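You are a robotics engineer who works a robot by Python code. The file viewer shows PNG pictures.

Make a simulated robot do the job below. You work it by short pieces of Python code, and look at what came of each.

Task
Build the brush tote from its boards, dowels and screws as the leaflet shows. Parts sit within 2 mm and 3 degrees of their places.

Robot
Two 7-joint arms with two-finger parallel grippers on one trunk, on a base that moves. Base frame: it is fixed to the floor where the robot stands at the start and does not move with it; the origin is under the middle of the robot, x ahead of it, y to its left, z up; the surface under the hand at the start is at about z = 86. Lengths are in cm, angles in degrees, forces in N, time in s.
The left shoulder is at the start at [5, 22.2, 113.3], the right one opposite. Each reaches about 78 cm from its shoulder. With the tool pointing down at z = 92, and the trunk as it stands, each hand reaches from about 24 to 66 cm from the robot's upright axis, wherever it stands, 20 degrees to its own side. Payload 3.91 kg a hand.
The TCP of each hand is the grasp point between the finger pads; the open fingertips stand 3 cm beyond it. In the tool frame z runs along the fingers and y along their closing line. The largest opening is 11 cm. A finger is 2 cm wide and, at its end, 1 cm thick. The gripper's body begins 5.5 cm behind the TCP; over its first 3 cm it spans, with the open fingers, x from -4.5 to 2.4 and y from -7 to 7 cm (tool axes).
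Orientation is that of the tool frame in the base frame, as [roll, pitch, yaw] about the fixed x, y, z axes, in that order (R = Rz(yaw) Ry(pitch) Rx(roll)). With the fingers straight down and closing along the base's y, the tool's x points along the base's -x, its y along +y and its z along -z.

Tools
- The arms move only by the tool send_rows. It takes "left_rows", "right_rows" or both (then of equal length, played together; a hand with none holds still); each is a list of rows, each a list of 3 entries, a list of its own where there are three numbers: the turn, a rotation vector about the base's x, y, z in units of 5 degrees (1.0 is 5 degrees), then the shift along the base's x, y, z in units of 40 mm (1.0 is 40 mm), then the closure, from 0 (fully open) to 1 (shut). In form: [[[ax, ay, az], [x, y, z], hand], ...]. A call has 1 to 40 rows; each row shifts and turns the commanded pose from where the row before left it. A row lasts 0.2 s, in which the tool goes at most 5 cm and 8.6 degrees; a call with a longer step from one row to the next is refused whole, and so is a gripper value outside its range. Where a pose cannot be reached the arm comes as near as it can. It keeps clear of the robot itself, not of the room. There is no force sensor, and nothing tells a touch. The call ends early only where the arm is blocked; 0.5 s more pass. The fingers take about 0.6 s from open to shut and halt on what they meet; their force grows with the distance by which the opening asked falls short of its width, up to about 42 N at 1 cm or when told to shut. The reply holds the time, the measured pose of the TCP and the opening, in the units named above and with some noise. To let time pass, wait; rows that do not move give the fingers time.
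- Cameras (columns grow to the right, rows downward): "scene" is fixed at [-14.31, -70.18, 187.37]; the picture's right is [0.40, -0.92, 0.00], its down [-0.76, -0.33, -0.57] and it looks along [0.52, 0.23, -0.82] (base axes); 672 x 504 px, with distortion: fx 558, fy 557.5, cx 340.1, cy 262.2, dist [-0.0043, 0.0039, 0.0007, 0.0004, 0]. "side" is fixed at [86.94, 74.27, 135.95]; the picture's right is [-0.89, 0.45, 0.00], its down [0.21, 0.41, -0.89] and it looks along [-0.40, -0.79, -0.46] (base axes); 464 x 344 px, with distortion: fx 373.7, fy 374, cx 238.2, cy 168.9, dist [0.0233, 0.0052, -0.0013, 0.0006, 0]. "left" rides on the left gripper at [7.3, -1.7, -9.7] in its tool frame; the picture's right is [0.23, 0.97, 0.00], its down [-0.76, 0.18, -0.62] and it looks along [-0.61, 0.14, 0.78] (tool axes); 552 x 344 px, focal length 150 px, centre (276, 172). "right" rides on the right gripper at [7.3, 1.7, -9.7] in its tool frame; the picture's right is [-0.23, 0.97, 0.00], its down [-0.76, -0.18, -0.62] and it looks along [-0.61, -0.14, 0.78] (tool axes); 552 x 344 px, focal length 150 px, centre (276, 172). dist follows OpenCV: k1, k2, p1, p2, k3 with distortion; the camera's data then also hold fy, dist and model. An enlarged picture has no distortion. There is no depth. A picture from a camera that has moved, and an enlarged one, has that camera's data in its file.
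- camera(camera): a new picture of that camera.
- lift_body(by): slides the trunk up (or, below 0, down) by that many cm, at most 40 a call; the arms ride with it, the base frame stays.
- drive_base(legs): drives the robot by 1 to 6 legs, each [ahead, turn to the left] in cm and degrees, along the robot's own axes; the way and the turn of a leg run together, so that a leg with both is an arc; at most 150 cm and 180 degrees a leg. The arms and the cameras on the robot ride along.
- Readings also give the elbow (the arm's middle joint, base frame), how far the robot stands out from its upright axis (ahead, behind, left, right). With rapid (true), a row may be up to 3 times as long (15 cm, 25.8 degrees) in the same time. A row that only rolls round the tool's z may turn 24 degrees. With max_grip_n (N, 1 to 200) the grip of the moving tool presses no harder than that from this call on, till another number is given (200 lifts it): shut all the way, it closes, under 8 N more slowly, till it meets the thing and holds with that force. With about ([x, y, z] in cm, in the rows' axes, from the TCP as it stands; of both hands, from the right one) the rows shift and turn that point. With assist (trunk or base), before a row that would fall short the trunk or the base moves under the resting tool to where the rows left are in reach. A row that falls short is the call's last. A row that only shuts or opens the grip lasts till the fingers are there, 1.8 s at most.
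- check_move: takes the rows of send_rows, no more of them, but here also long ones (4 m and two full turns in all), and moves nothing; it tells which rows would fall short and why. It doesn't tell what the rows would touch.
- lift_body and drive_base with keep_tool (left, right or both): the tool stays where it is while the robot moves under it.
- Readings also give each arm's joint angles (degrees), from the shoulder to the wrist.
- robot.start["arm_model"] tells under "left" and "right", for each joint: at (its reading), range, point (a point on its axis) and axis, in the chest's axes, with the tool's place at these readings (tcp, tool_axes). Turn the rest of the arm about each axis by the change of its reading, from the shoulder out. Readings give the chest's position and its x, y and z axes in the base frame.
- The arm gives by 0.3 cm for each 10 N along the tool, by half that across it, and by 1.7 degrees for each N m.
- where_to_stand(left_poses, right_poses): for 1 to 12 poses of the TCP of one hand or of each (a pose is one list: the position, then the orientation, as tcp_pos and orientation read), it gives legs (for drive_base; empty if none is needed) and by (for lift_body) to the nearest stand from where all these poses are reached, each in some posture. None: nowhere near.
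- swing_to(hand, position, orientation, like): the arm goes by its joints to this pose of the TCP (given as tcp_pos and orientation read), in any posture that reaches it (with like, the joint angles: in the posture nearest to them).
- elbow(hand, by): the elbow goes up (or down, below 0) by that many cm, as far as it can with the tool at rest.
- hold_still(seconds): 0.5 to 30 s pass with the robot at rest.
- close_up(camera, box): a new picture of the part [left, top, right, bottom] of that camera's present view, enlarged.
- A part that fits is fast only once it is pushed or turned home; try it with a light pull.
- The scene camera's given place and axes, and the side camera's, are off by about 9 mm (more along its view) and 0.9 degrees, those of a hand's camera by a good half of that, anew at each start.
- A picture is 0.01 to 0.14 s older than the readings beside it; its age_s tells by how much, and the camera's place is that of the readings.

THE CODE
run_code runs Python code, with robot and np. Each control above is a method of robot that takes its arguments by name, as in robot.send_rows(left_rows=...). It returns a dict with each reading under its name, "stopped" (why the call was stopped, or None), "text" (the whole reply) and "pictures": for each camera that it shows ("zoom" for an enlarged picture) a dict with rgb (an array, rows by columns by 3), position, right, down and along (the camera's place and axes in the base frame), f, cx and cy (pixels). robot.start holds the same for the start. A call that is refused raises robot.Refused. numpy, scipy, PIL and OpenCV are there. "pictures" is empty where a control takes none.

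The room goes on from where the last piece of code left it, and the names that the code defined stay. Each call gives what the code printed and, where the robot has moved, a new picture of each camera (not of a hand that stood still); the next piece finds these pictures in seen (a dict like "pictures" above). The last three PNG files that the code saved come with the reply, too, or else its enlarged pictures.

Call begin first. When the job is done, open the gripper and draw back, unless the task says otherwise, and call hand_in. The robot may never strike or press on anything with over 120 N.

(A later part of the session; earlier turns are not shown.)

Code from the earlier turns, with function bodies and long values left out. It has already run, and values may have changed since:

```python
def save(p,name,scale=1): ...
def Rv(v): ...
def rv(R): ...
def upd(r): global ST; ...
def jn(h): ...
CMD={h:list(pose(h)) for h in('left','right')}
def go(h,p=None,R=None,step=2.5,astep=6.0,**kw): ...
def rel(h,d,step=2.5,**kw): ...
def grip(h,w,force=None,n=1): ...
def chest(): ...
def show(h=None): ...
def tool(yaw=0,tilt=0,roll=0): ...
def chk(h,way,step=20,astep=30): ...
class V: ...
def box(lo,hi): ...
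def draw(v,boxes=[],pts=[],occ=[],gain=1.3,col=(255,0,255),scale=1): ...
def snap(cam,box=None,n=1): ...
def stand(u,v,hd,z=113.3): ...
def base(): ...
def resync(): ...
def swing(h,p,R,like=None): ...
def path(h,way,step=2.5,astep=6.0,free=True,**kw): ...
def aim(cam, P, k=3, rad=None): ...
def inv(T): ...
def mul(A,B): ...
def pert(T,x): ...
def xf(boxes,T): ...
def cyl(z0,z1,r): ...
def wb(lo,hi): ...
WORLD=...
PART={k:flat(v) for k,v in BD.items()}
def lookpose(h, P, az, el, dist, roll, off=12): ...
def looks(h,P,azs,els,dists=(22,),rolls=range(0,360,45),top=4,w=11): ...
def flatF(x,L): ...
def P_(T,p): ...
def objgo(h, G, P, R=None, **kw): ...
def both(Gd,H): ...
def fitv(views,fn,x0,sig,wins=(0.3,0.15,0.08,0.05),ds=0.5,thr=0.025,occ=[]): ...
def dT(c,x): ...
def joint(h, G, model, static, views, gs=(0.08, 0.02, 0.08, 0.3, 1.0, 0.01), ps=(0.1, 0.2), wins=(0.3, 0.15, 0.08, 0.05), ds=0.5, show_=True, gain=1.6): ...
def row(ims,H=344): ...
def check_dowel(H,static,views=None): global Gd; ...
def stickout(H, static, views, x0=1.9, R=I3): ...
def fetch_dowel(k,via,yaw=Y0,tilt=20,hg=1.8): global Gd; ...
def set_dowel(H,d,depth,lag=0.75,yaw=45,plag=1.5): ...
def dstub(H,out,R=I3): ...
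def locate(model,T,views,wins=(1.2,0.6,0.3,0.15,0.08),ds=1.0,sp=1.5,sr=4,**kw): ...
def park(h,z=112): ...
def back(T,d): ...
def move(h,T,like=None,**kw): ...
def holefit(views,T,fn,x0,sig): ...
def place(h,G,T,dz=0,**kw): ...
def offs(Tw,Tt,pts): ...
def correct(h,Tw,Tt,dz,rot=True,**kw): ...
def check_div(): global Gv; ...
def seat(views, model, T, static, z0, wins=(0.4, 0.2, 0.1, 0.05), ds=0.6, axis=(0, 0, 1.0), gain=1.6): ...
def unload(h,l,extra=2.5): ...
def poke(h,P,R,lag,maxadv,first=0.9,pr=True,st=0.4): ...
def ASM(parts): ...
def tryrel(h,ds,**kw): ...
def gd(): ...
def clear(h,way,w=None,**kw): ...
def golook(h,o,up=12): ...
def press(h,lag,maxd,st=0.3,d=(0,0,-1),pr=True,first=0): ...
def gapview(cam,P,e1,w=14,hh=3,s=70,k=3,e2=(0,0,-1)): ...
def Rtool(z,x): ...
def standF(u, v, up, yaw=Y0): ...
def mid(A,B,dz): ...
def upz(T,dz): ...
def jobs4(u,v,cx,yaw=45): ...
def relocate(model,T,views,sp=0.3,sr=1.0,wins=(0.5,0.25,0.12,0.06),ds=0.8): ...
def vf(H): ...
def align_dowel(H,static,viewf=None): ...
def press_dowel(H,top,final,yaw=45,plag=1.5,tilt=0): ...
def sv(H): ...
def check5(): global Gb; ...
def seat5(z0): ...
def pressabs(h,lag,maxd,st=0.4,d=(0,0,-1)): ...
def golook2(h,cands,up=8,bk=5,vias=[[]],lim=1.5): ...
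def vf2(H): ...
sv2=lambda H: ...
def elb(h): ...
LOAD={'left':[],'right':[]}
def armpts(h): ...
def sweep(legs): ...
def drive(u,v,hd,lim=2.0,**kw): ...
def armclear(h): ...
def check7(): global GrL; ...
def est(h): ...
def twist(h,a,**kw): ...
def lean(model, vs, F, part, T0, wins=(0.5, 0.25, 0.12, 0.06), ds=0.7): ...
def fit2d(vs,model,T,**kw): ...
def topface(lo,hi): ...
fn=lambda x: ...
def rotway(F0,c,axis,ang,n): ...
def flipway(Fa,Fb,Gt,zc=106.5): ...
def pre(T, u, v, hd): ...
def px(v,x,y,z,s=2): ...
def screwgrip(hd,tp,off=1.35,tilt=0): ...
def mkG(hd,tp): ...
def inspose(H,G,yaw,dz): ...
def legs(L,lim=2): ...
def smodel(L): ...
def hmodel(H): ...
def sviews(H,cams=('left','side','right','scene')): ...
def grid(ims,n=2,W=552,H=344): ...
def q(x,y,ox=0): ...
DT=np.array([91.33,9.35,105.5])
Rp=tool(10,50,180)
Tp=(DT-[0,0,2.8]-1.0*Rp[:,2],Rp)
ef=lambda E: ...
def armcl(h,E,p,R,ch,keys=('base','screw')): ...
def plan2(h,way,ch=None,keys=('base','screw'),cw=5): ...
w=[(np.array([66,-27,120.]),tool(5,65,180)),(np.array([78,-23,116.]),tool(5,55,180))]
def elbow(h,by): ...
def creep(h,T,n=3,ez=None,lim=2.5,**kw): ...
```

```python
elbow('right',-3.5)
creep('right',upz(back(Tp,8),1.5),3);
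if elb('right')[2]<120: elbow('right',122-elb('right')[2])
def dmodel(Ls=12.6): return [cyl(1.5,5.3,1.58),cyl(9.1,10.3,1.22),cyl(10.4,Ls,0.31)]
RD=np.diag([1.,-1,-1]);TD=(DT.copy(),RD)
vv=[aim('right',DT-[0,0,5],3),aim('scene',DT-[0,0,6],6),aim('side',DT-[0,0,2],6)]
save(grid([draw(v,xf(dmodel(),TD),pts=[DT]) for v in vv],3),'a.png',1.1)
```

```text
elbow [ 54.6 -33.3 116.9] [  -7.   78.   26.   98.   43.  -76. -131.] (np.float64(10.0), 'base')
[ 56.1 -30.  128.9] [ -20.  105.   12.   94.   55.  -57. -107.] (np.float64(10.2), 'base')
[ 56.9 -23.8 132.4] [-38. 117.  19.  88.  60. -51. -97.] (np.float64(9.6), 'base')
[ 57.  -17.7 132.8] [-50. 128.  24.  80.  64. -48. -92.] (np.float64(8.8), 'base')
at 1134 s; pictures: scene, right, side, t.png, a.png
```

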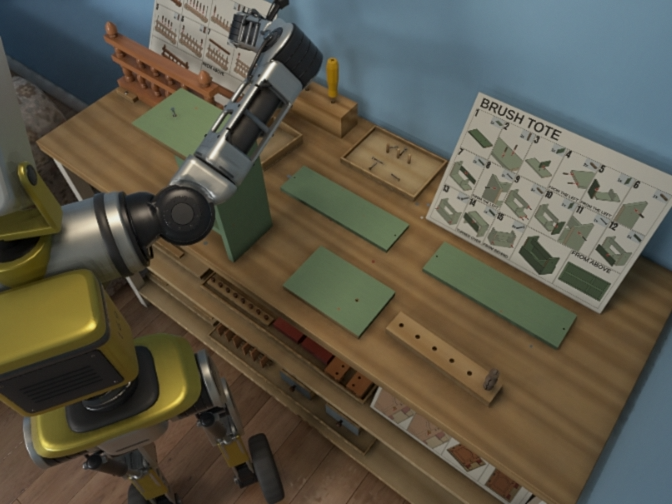

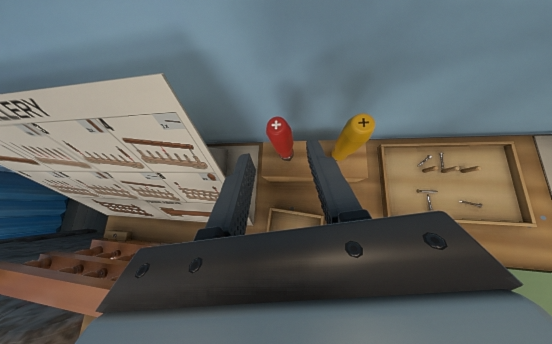

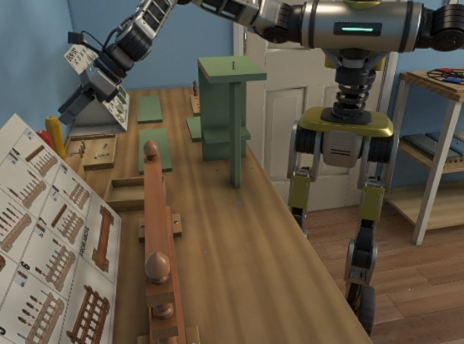

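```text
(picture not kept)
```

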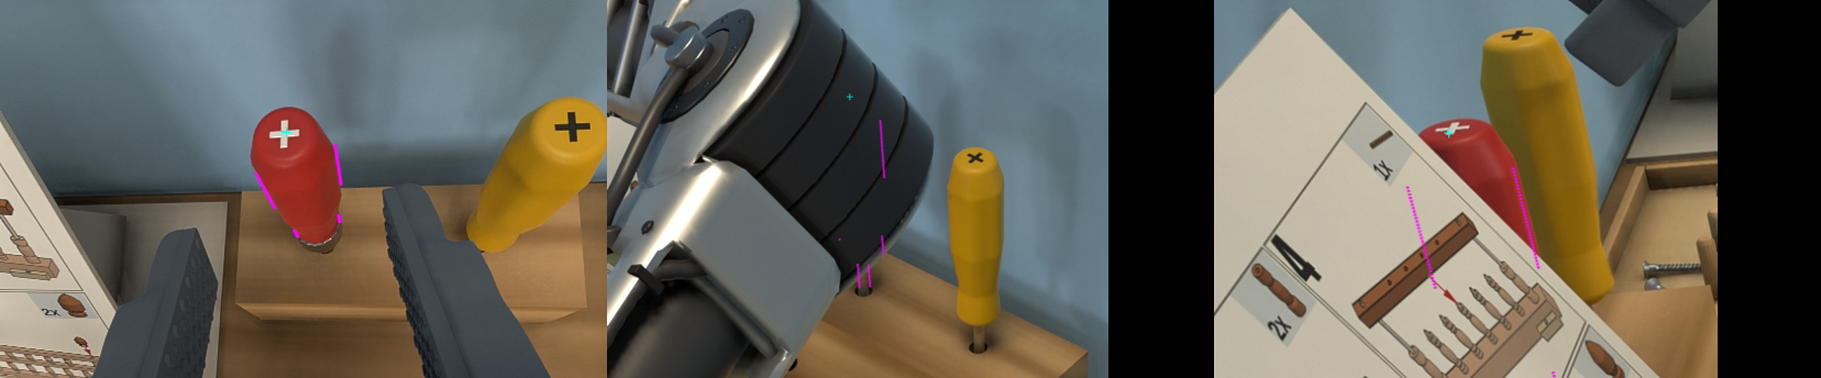

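```python
Tp=(DT+[-0.05,0.05,-2.9]-1.0*Rp[:,2],Rp)
print(chk('right',[Tp,upz(Tp,9)],10,20))
creep('right',Tp,2,step=1.2);show('right')
vv=[snap('right'),aim('scene',DT-[0,0,0],4),aim('side',DT+[0,0,2],4)]
save(grid([draw(v) for v in vv],3),'a.png',1.1)
```

```text
every row is in reach
[ 57.4 -15.3 130.7] [-59. 130.  26.  69.  67. -41. -94.] (np.float64(7.7), 'base')
[ 55.3  -7.6 130. ] [-66. 146.   1.  55.  98. -22. -98.] (np.float64(5.6), 'base')
right [ 90.46   9.14 103.45] err [-0.06 -0.11  0.18] [-0.   0.2 -0.1] w 4.81 q [-66 146   1  55  98 -22 -98]
at 1137 s; pictures: scene, right, side, t.png, a.png
```

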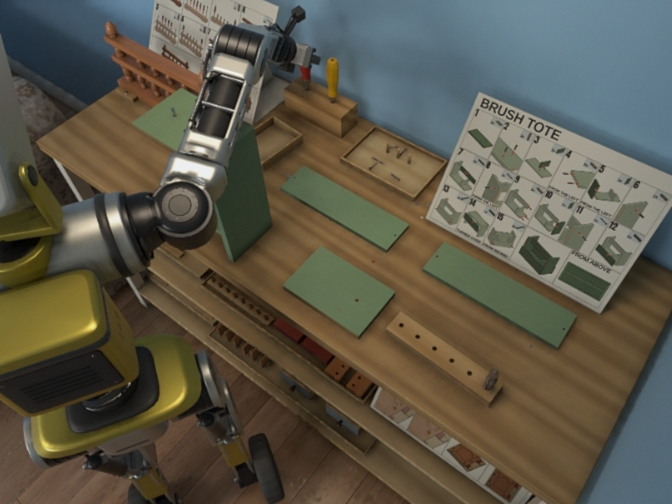

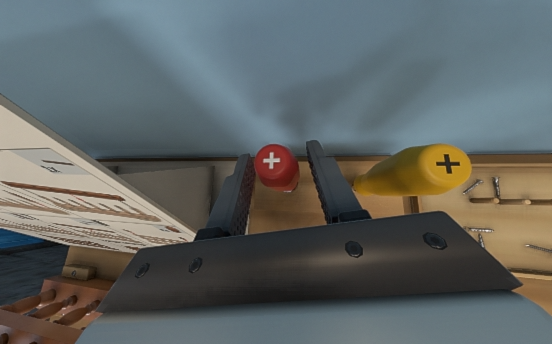

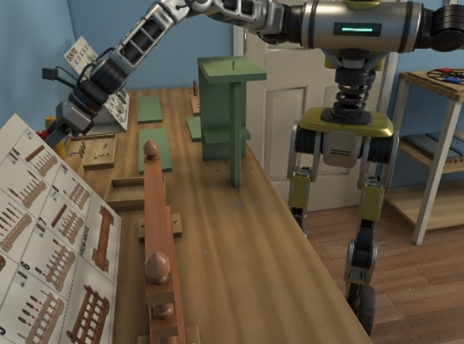

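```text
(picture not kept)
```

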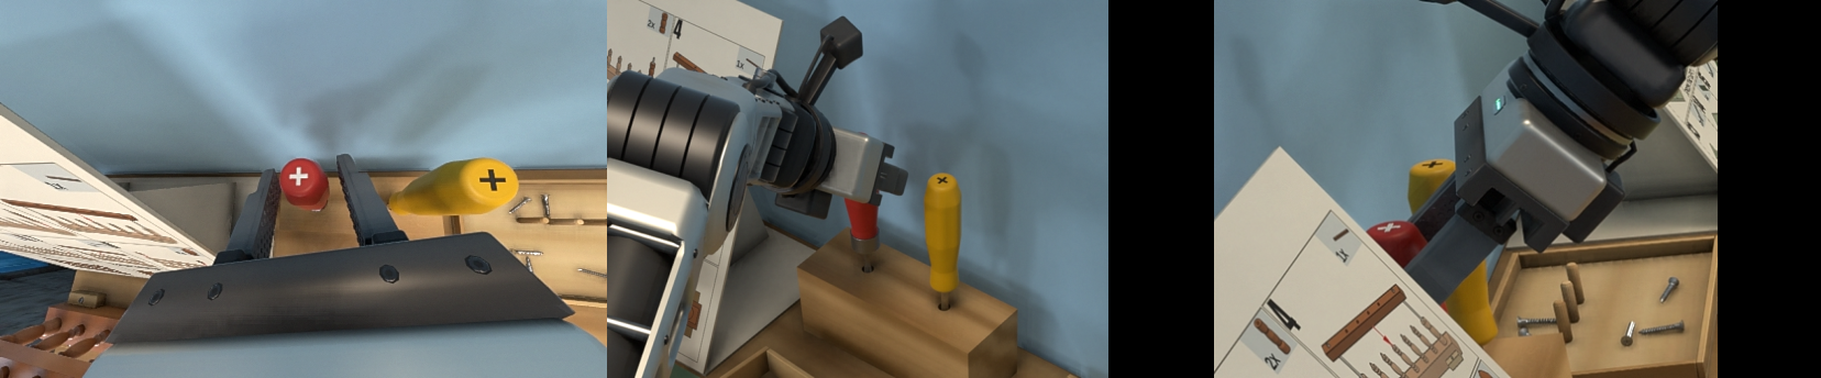

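```python
print(grip('right',0,force=30,n=2));show('right')
TPICK=est('right');GD=mul(inv(TPICK),(DT+[0,-0.05,0],RD))
for k in range(3):
    rel('right',[0,0,2.6],step=0.8,free=False);show('right')
vv=[snap('right'),aim('scene',DT-[0,0,4],4),aim('side',DT+[0,0,2],4)]
save(grid([draw(v) for v in vv],3),'a.png',1.1)
```

```text
3.02
right [ 90.44   9.16 103.45] err [-0.07 -0.08  0.18] [-0.1  0.2 -0.2] w 3.02 q [-66 146   1  55  97 -22 -98]
right [ 90.53   9.12 105.91] err [ 0.02 -0.13  0.04] [-0.   0.3 -0.1] w 3.02 q [ -63  143    7   56   95  -27 -103]
right [ 90.34   9.29 108.37] err [-0.18  0.05 -0.1 ] [-0.   0.2 -0.1] w 3.02 q [ -60  140   13   56   91  -32 -106]
right [ 90.5    9.33 111.21] err [-0.02  0.08  0.14] [-0.   0.2 -0.1] w 3.02 q [ -57  139   14   56   93  -35 -110]
at 1142 s; pictures: scene, right, side, t.png, a.png
```

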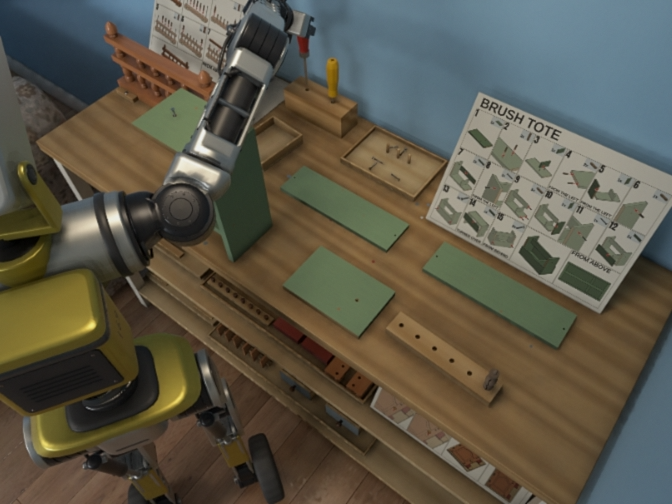

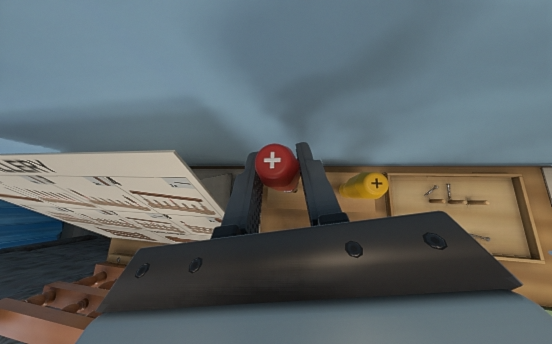

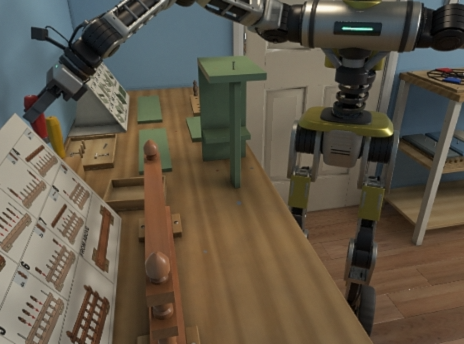

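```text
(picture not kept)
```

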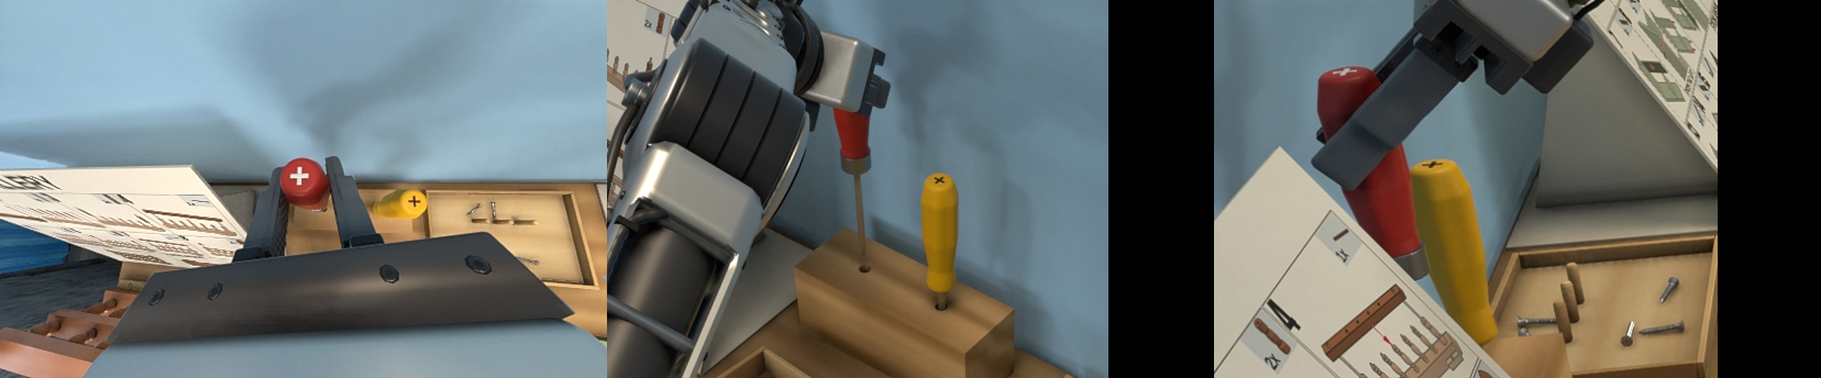

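```python
del WORLD['red']
LD=19.5
def dload(G): return xf([box([-1.6,-1.6,0],[1.6,1.6,10.4]),box([-0.35,-0.35,10.4],[0.35,0.35,LD])],G)
LOAD['right']=dload(GD)
rel('right',[0,0,3],step=1);creep('right',(np.array([83,7,116.]),Rp),1);creep('right',(np.array([80,-22,119.]),tool(5,50,180)),3)
def rgjobs(P,yr,yl,tl=85):
    Rr=tool(yr,50,180);Rv_=tool(yr,0,180);Rl=tool(yl,tl,180);P=np.array(P,float)
    wr=[(P-[0,0,2.9]-Rr[:,2],Rr),(P-[0,0,2],Rv_),(P-[0,0,5.3],Rv_)];Tl=(P-[0,0,13.5]-1.2*Rl[:,2],Rl)
    return wr,[back(Tl,6),Tl]
res=[]
for s in [(7.3,-28,0),(0,-28,0),(-5,-22,0),(0,-28,15),(-5,-28,15)]:
  for P in [(46,-28,116),(50,-32,116),(46,-28,111)]:
    for yr,yl in[(50,-40),(30,-60),(65,-30)]:
        wr,wl=rgjobs(P,yr,yl);a_=plan2('right',wr,stand(*s,121.7));b_=plan2('left',wl,stand(*s,121.7))
        res.append((min(a_[0],b_[0]),s,P,yr,yl,a_[1],b_[1],round(clear('left',wl,2,pr=False,other=False,skip=('body',)),1)))
res.sort(key=lambda x:-x[0])
for r in res[:8]: print(r)
```

```text
[ 54.7 -19.  137.7] [-35. 133.  12.  84.  75. -48. -96.] (np.float64(10.2), 'base')
[ 53.3 -28.9 137. ] [  -9.  121.   -5.   98.   68.  -52. -100.] (np.float64(11.4), 'base')
[ 48.2 -35.7 137.6] [  20.  125.  -34.  106.   69.  -46. -106.] (np.float64(11.8), 'base')
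[ 42.7 -39.  139.4] [  34.  135.  -54.  108.   77.  -35. -118.] (np.float64(11.7), 'base')
(28.9, (-5, -28, 15), (46, -28, 116), 65, -30, array([  63.,   53.,  -48.,  115., -100.,   64.,    5.]), array([  73.,   25., -107.,  114.,  -31.,  -50.,  -75.]), np.float64(7.5))
(28.8, (-5, -28, 15), (50, -32, 116), 50, -40, array([  62.,   56.,  -46.,  114., -110.,   66.,   16.]), array([ 69.,  21., -98.,  99., -33., -28., -76.]), np.float64(6.1))
(28.4, (-5, -28, 15), (50, -32, 116), 65, -30, array([ 63.,  57., -46., 106., -93.,  64.,  -8.]), array([  78.,   13., -111.,  102.,  -27.,  -50.,  -68.]), np.float64(9.3))
(28.3, (-5, -28, 15), (46, -28, 111), 65, -30, array([  48.,   50.,  -39.,  116., -108.,   65.,    0.]), array([  68.,   23., -111.,  107.,  -41.,  -50.,  -68.]), np.float64(6.2))
(27.0, (-5, -22, 0), (46, -28, 111), 50, -40, array([  58.,   39.,  -51.,  111., -117.,   65.,   10.]), array([  16.,   25.,  -49.,  112.,  -12.,  -22., -140.]), np.float64(5.0))
(27.0, (-5, -22, 0), (46, -28, 111), 65, -30, array([ 59.,  39., -50., 103., -99.,  64., -14.]), array([  29.,   27.,  -70.,  113.,  -39.,  -44., -105.]), np.float64(6.2))
(25.3, (0, -28, 15), (50, -32, 116), 65, -30, array([ 51.,  56., -32., 119., -98.,  70.,  -1.]), array([  83.,   13., -119.,  113.,  -27.,  -61.,  -65.]), np.float64(9.3))
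(24.7, (-5, -22, 0), (46, -28, 116), 50, -40, array([  65.,   38.,  -50.,  110., -112.,   69.,   12.]), array([  19.,   25.,  -47.,  119.,   -2.,  -31., -147.]), np.float64(5.0))
at 1148 s; pictures: scene, right, side
```

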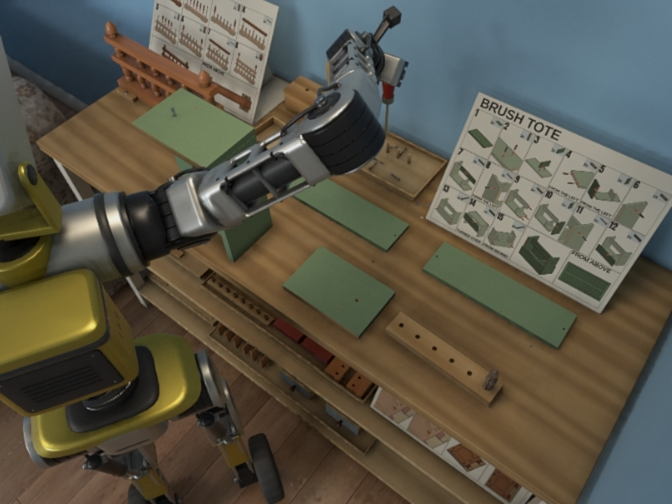

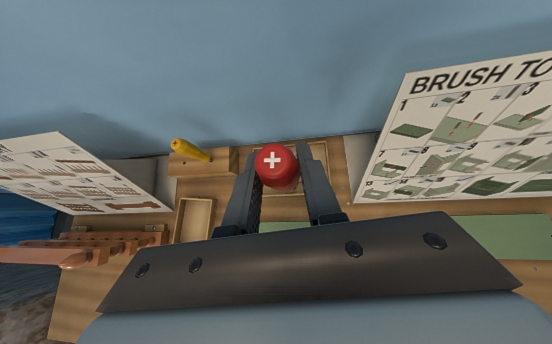

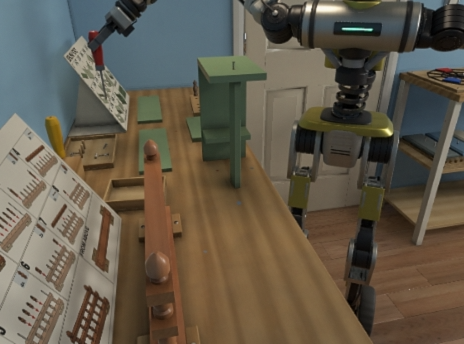

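```python
legs([[-21.5,0]])
go('right',[62,-36,118],tool(25,50,180));show('right')
upd(robot.drive_base(legs=[[0,float(15-base()[2])]],keep_tool='right'));resync();show('right');print(base(),elb('right'))
PG=np.array([49,-31,115.]);wr,wl=rgjobs(PG,35,-45)
print(chk('right',wr,10,20))
go('right',*wr[0]);show('right');print(elb('right'))
show('left');print(plan2('left',wl))
w=[(np.array([36,0,124.]),tool(-55,85,135)),upz(back(wl[0],3),6),wl[0]];print(chk('left',w+[wl[1]],10,20),clear('left',[CMD['left']]+w))
```

```text
(np.float64(5.821700050875107), 'leafb')
base [ -3.6 -29.4  57.8]
right [ 62.02 -35.84 118.02] err [0.01 0.1  0.01] [-0.  -0.2 -0. ] w 3.02 q [  49  138  -60  121   83  -32 -138]
right [ 61.98 -35.78 117.87] err [0. 0. 0.] [0. 0. 0.] w 3.02 q [  31  110  -27  115   73  -48 -133]
(np.float64(-3.8966192872908874), np.float64(-29.133974293424384), np.float64(43.0)) [ 31.977 -65.327 130.75 ]
every row is in reach
right [ 48.62 -31.47 112.91] err [ 0.15 -0.02  0.1 ] [-0.1  0.1  0. ] w 3.02 q [  38  117  -41  144   55  -44 -111]
[ 28.766 -66.644 132.49 ]
left [  8.61  23.98 128.13] err [ 0.    0.   -0.01] [0.  0.1 0. ] w 4.98 q [ 137   79 -129   90   -4   64   11]
(3.0, array([ 59.,  -6., -88.,  73., -38.,   8., -84.]), array([  7.,   3., 107.]))
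near left {'base': -0.0}
every row is in reach -0.032308089076830804
at 1156 s; pictures: scene, right, left, side
```

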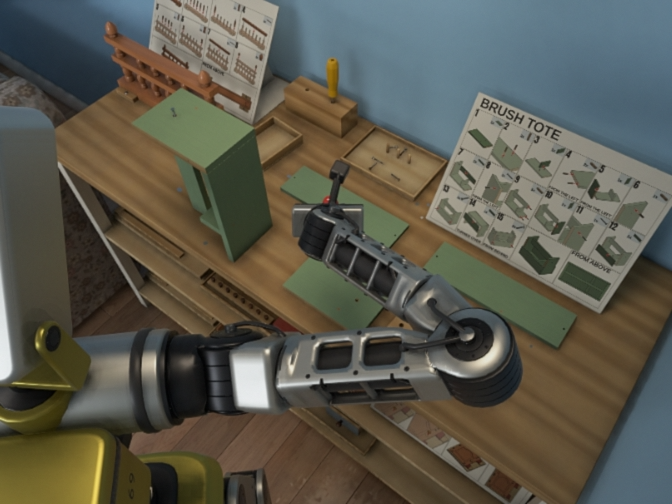

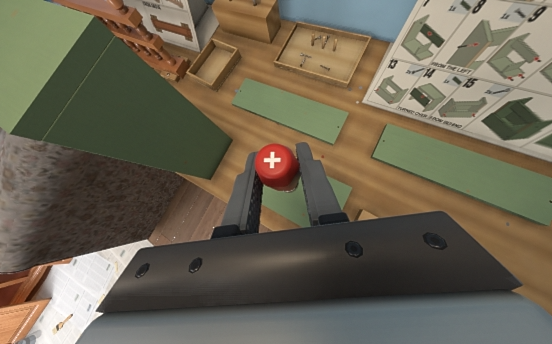

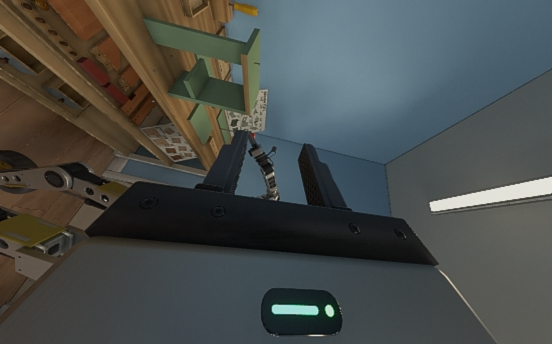

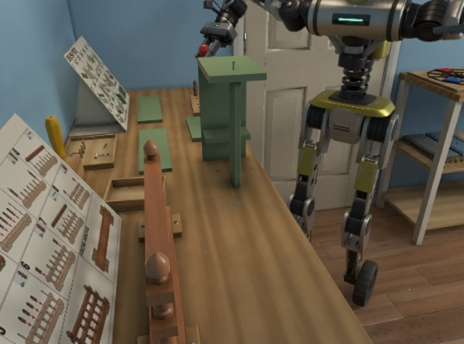

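```python
go('right',[52,-27,120],tool(45,50,180))
legs([[0,16-base()[2]]])
path('right',[(np.array([47,-35,120.]),wr[0][1]),wr[0]]);show('right');print(elb('right'))
print(plan2('left',wl))
w=[(np.array([30,-8,122.]),tool(-55,85,135)),(np.array([35,-19,108.]),wl[0][1]),wl[0]];print(chk('left',w+[wl[1]],10,20),clear('left',[CMD['left']]+w),CMD['left'][0])
```

```text
(np.float64(7.611235672011205), 'rwall')
base [ -3.6 -29.5  15.7]
right [ 48.35 -31.56 112.7 ] err [-0.01 -0.07 -0.03] [ 0.1  0.1 -0. ] w 3.02 q [-40 136  37 124  54 -34 -98]
[ 27.523 -64.225 137.86 ]
(23.9, array([ 61.,  27., -90., 101., -37., -15., -79.]), array([ 15.,  11., 109.]))
every row is in reach 4.123846533750735 [ 31.628  12.389 128.01 ]
at 1162 s; pictures: scene, left, side
```

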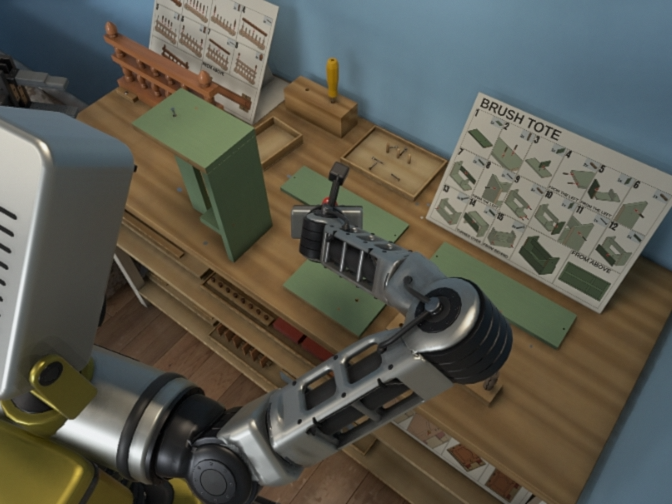

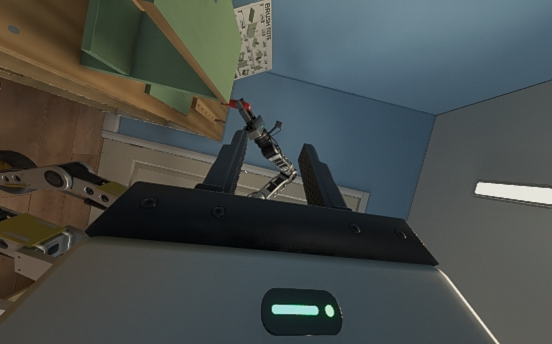

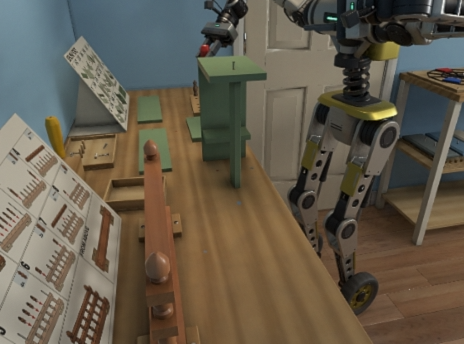

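```python
path('left',w);grip('left',3);show('left');print(elb('left'))
TD=mul(est('right'),GD)
vv=[aim('left',P_(TD,[0,0,10]),1.6),aim('right',P_(TD,[0,0,2]),4),aim('left',P_(TD,[0,0,17]),5)]
DMD=dmodel(18.3)
def fitd(TD,vv,model=None,sp=0.3,sr=2,wins=(0.6,0.3,0.15,0.08)):
    model=model or DMD
    f=lambda x:pert(TD,np.r_[x[:5],0]);x,n,med=fitv(vv,lambda x,k:xf(model,f(x)),np.zeros(5),[sp,sp,sp,sr,sr],wins=wins);print('fitd',x.round(2),n,round(med,3));return f(x)
TD=fitd(TD,vv)
save(grid([draw(v,xf(DMD,TD),pts=[TD[0],P_(TD,[0,0,LD])]) for v in vv],3),'a.png',1.15)
```

```text
left [ 43.9  -25.93 102.05] err [-0.01 -0.   -0.05] [-0.   0.1  0. ] w 2.98 q [ 56  27 -85 101 -29 -13 -91]
[ 13.689  11.301 106.68 ]
fitd [-0.19  0.12 -0.01 -3.39 -1.71] 205 0.014
at 1168 s; pictures: scene, left, side, t.png, a.png
```

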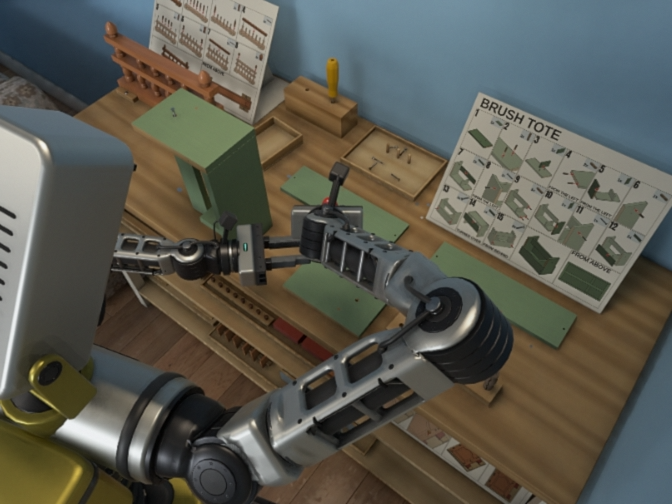

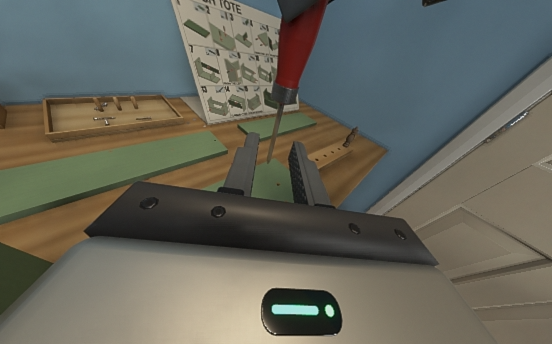

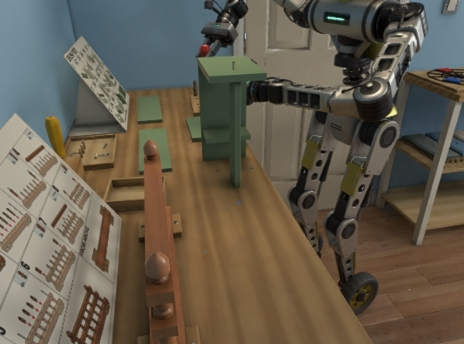

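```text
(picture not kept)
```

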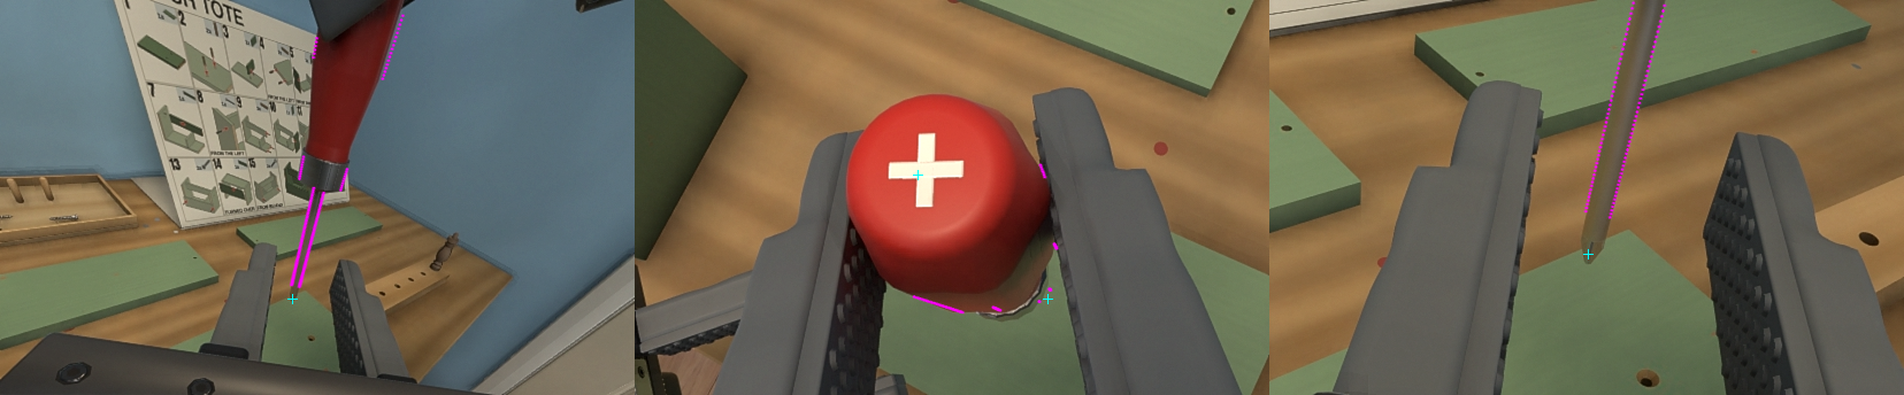

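```python
def flatG(G):
    z=G[1][:,2]*[1,0,1];z/=np.linalg.norm(z);y=np.array([0,1.,0]);return G[0]*[1,0,1],np.c_[np.cross(y,z),y,z]
GD=flatG(mul(inv(est('right')),TD));print(GD[0],np.degrees(np.arctan2(GD[1][0,2],GD[1][2,2])))
Tw,GD,ims=joint('right',GD,DMD,[],vv,gs=(0.2,0.02,0.2,0.3,2,0.01),wins=(0.5,0.25,0.12,0.06));GD_pick=GD
print(GD[0],np.degrees(np.arctan2(GD[1][0,2],GD[1][2,2])),Tw[0],Tw[1][:,2])
# make the driver vertical
TD=mul(est('right'),GD);ax=np.cross(TD[1][:,2],[0,0,-1]);Rc_=Rv(np.degrees(ax))
objgo('right',GD,PG,Rc_@CMD['right'][1]);TD=mul(est('right'),GD);print(TD[0],TD[1][:,2])
Rl=wl[1][1];Tl=(P_(TD,[0,0,13.0])-1.0*Rl[:,2],Rl);go('left',*Tl,step=1.2)
vv=[aim('left',P_(TD,[0,0,11]),2),aim('left',P_(TD,[0,0,14]),5)]
save(grid([draw(v,xf(DMD,TD),pts=[TD[0],P_(TD,[0,0,LD])]) for v in vv]+[ims[1]],3),'a.png',1.15)
```

```text
[ 2.106 -0.    -0.744] -50.40130948206515
 joint n 220 med 0.017 hand [ 0.16 -0.08 -0.   -0.16  0.01 -0.01] grasp [ 0.02  0.    0.02 -0.27 -0.56 -0.  ]
[ 2.122  0.005 -0.719] -50.95836442203386 [ 49.18  -31.199 114.798] [-0.016 -0.012 -1.   ]
[ 49.01  -31.014 115.087] [ 0.004 -0.005 -1.   ]
at 1170 s; pictures: scene, left, side, t.png, a.png
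```

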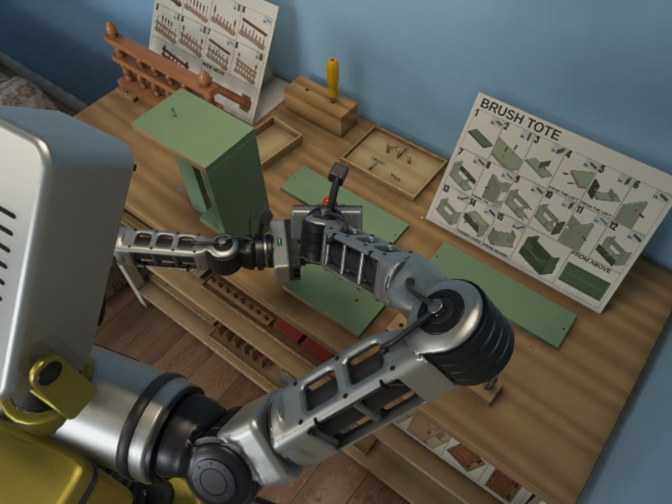

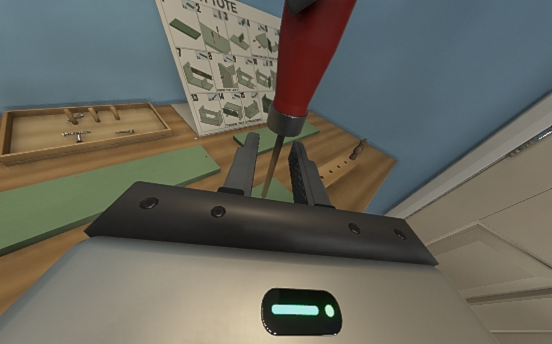

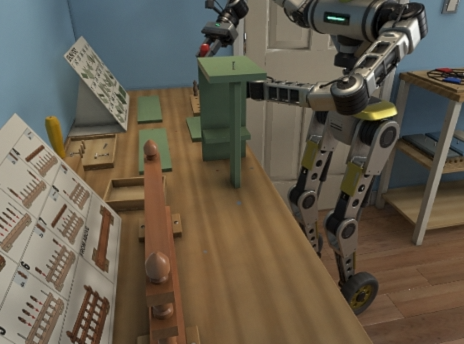

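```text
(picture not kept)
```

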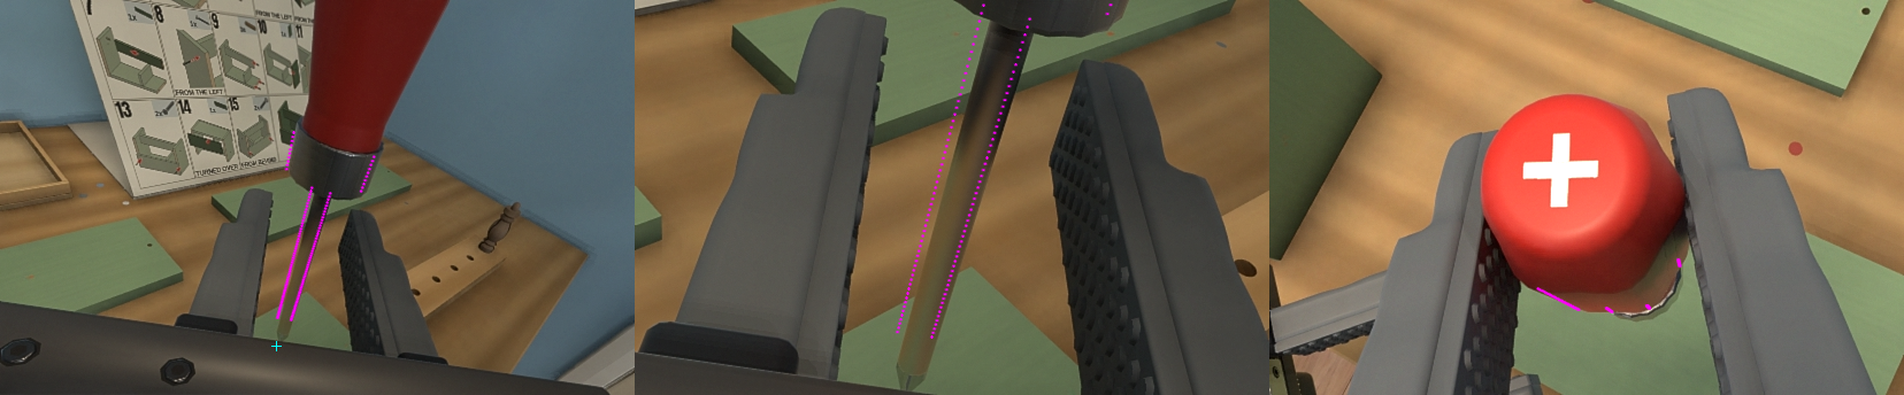

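```python
rel('left',0.1*np.array([np.sin(np.radians(-45)),-np.cos(np.radians(45)),0]),free=False)
print(grip('left',0,force=200,n=2));show('left');show('right')
grip('right',5.2,force=200);LOAD['right']=[]
GL=flatG(mul(inv(est('left')),TD))
vv=[aim('left',P_(TD,[0,0,10]),1.6),aim('right',P_(TD,[0,0,2]),4),aim('left',P_(TD,[0,0,14]),5)]
TD=mul(est('left'),GL)
T1=(TD[0]+[0,0,-1.5],tool(25,25,180));T2=(TD[0]+[0,0,-0.5],tool(15,0,180))
path('right',[T1,T2],step=1,astep=5);show('right')
vv=[aim('left',P_(TD,[0,0,9]),1.6),aim('right',P_(TD,[0,0,6]),2.5),aim('left',P_(TD,[0,0,14]),5)]
Tw,GL,ims=joint('left',GL,DMD,[],vv,gs=(0.2,0.02,0.2,0.3,2,0.01),wins=(0.5,0.25,0.12,0.06));print(Tw[0],Tw[1][:,2])
save(grid(ims,3),'a.png',1.15)
```

```text
0.46
left [ 48.14 -30.32 102.16] err [-0.09  0.11 -0.01] [-0.1  0.1  0. ] w 0.46 q [ 59  15 -85  88 -28 -12 -90]
right [ 48.42 -31.47 112.98] err [ 0.05 -0.02  0.05] [-0.2  0.1  0. ] w 3.02 q [-41 136  38 125  51 -35 -97]
Traceback (most recent call last):
  File "code174", line 8, in <module>
    path('right',[T1,T2],step=1,astep=5);show('right')
    ~~~~^^^^^^^^^^^^^^^^^^^^^^^^^^^^^^^^
  File "code26", line 81, in path
    r=_path(h,way,step,astep,**kw)
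  File "code22", line 6, in path
    if 'every row' not in t: raise RuntimeError(t)
                             ^^^^^^^^^^^^^^^^^^^^^
RuntimeError: right hand would fall short: row 4 (row 4: joint 1, 2 at its end (1 is at the shoulder); short by 0.2 cm and 3.0 degrees; another posture of the arm reaches the last pose; with assist the robot looks for a place from which the rows are in reach)
at 1172 s; pictures: scene, right, left, side, t.png
```

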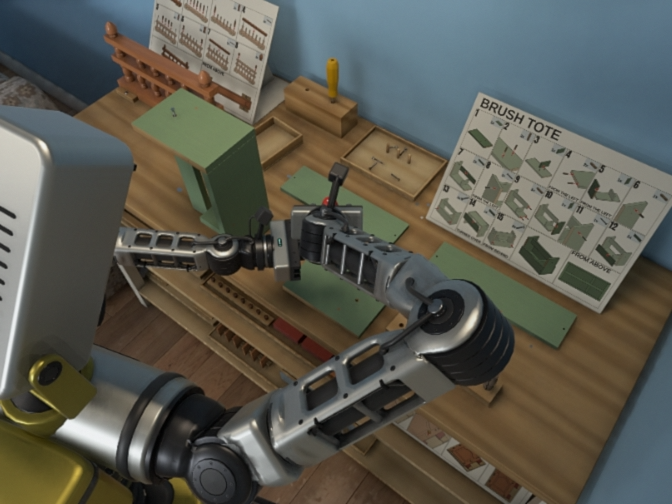

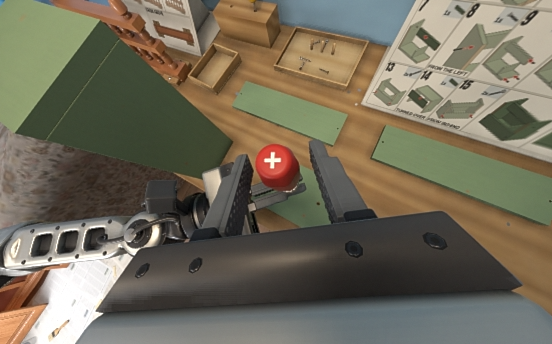

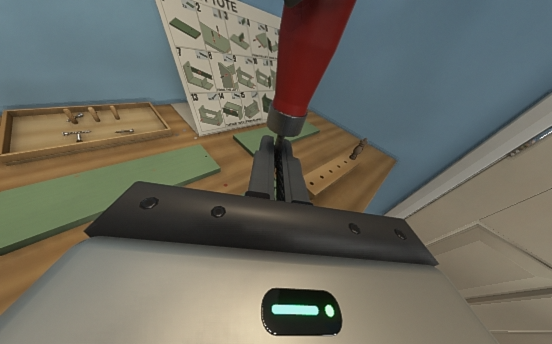

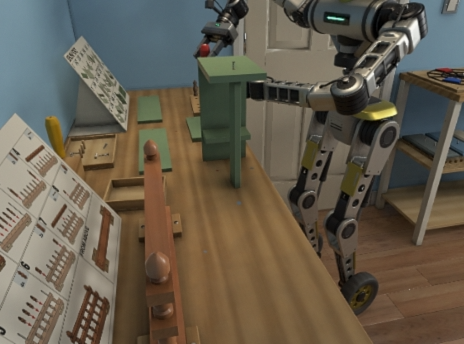

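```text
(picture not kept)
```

```python
PART['drv']=dload(TD)
w=[back(CMD['right'],7),(np.array([42,-50,120.]),tool(20,35,180))];print(clear('right',[CMD['right']]+w,skip=('drv',)))
path('right',w);show('right');print(elb('right'))
Tn=(np.array([44,-56,120.]),tool(35,0,180));pl=plan2('right',[Tn,(TD[0]+[0,0,6],Tn[1]),(TD[0]-[0,0,5],Tn[1])]);print(pl)
try: swing('right',*Tn,like=[100,60,-75,100,-70,100,-20])
except Exception as e: print(e)
show('right');print(elb('right'))
```

```text
4.097161574243245
right [ 41.99 -50.01 119.91] err [-0.01 -0.01 -0.07] [0.1 0.2 0.2] w 5.23 q [  13  108    9  130   97  -68 -140]
[ 14.458 -76.627 131.87 ]
(13.5, array([ 151.,   67., -134.,   99.,  -67.,  101.,    6.]), array([ 22., -73., 133.]))
right [ 44.04 -56.3  120.06] err [ 0.04 -0.3   0.06] [ 0.1 -0.1  0.1] w 5.23 q [121  72 -95  99 -76 112  10]
[ 23.945 -73.541 127.53 ]
at 1179 s; pictures: scene, right, side
```

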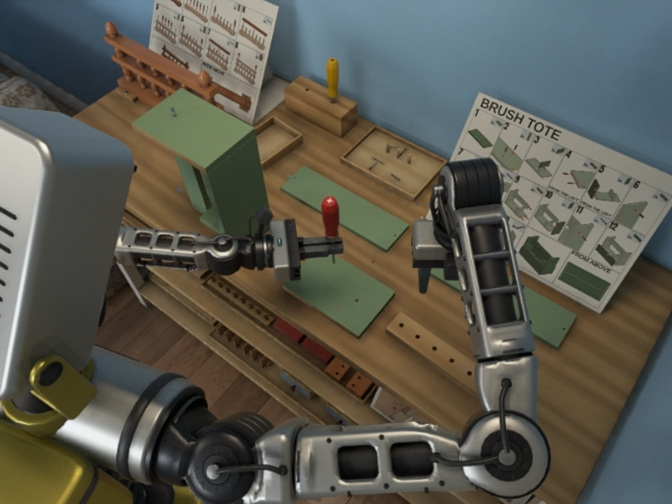

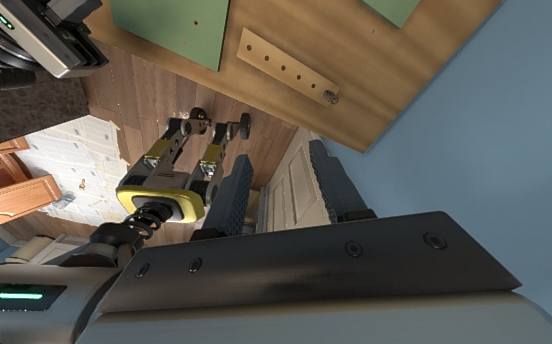

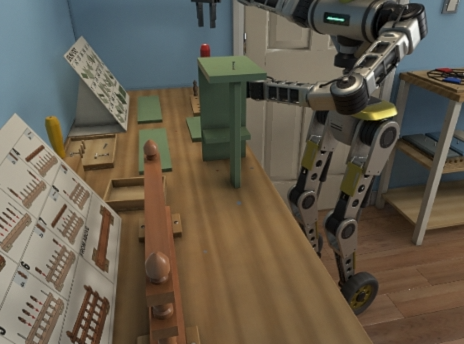

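```python
Rv_=tool(35,0,180)
path('right',[(TD[0]+[0,-4,6],Rv_),(TD[0]+[0,0,5],Rv_),(TD[0]+[0,0,0.5],Rv_)],step=1.5);show('right')
TD=mul(est('left'),GL)
vv=[aim('left',P_(TD,[0,0,8]),1.6),aim('right',P_(TD,[0,0,7]),3),aim('left',P_(TD,[0,0,12]),5),aim('scene',P_(TD,[0,0,10]),6)]
Tw,GL,ims=joint('left',GL,DMD,[],vv,gs=(0.2,0.02,0.2,0.3,2,0.01),wins=(0.5,0.25,0.12,0.06));print(Tw[0],Tw[1][:,2])
save(grid(ims,2),'a.png',1.4)
```

```text
right [ 48.97 -31.17 115.55] err [ 0.02 -0.07 -0.03] [ 0.  -0.1 -0. ] w 5.23 q [110  32 -97  81 -74  96  29]
 joint n 156 med 0.010 hand [ 0.08 -0.06  0.    0.01 -0.    0.  ] grasp [-0.01  0.01 -0.11 -0.05 -0.07 -0.  ]
[ 48.936 -31.077 115.122] [ 0.002 -0.005 -1.   ]
at 1184 s; pictures: scene, right, side, t.png, a.png
```

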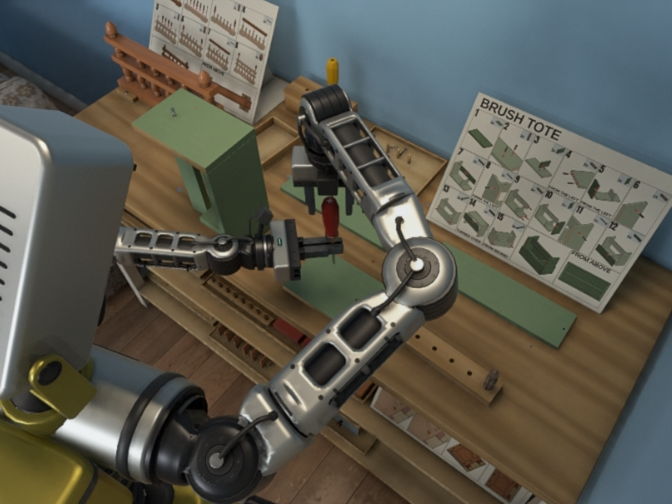

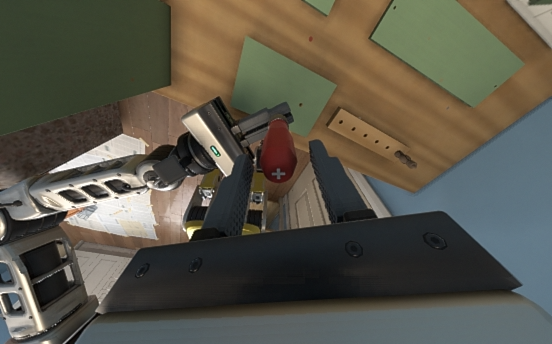

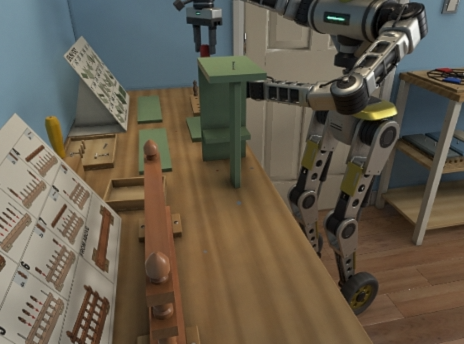

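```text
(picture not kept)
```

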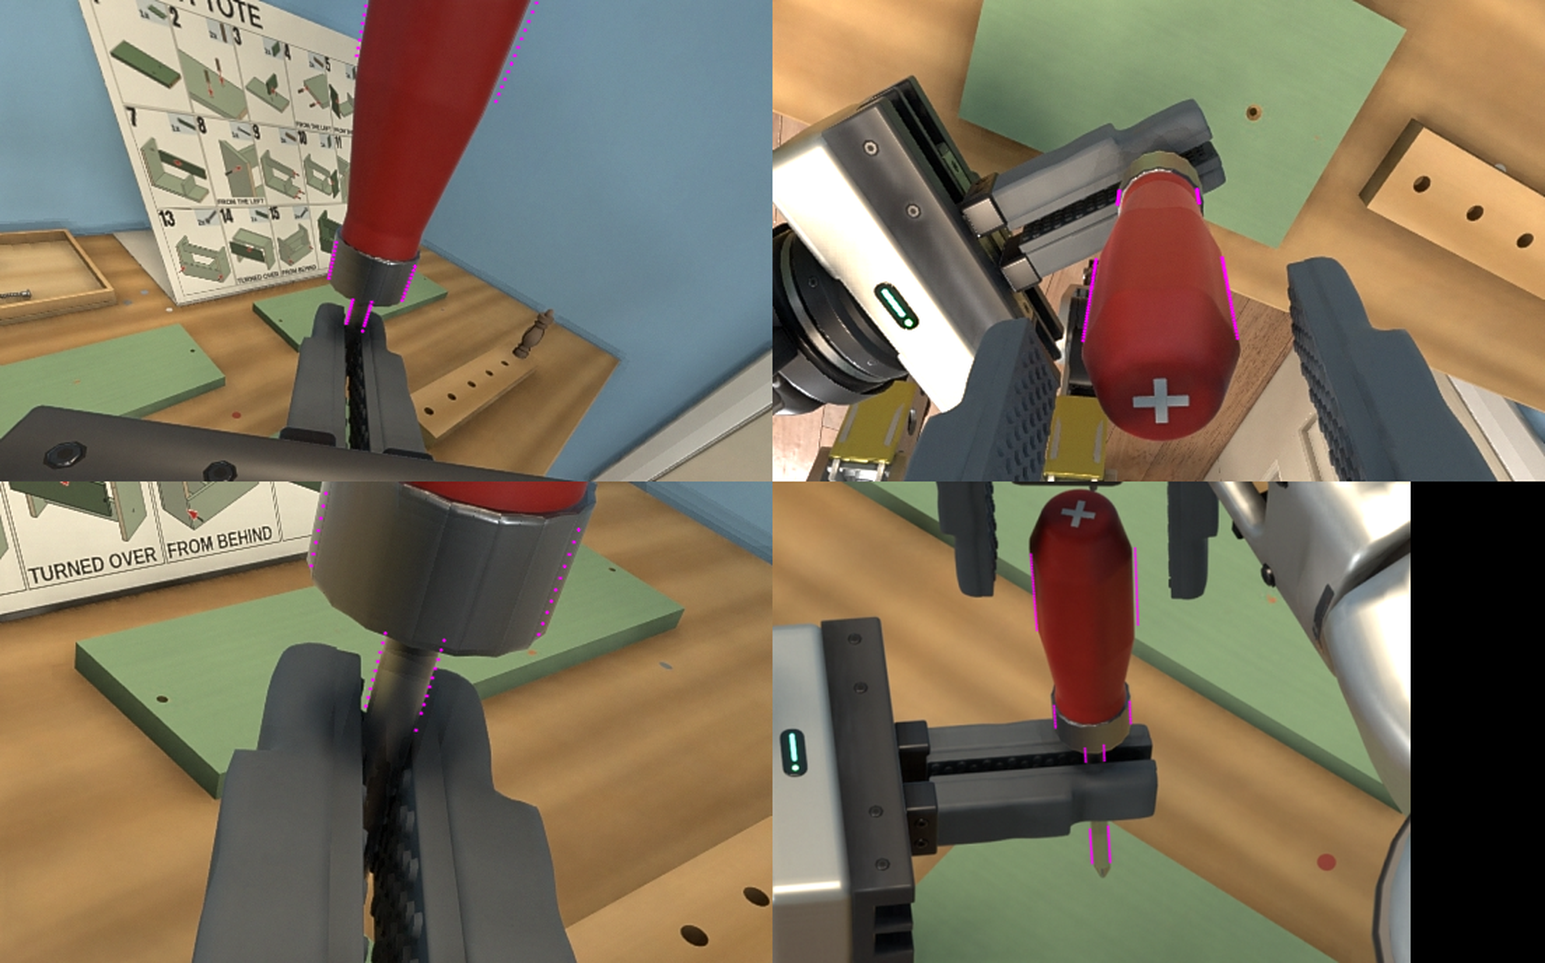

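```python
TD=Tw;zz=TD[1][:,2];Rg=tool(50,0,180);Rg=Rv(np.degrees(np.cross(Rg[:,2],zz)))@Rg
Tg=(P_(TD,[0,0,5.25]),Rg);print(clear('right',[Tg],skip=('drv',)))
go('right',P_(TD,[0,0,0]),Rg,step=1);go('right',*Tg,step=1);show('right')
vv=[aim('left',P_(TD,[0,0,6]),1.8),aim('right',P_(TD,[0,0,7]),2),aim('scene',P_(TD,[0,0,8]),6)]
T=est('right')
save(grid([draw(v,pts=[P_(T,[0,0,z]) for z in(-5.5,0,3,5,7,14.2)],gain=1.6) for v in vv],3),'a.png',1.15)
```

```text
2.014643620683939
right [ 48.88 -31.01 109.9 ] err [-0.06  0.08  0.02] [ 0. -0.  0.] w 5.23 q [104  33 -98  84 -79  91  16]
at 1187 s; pictures: scene, right, side, t.png, a.png
```

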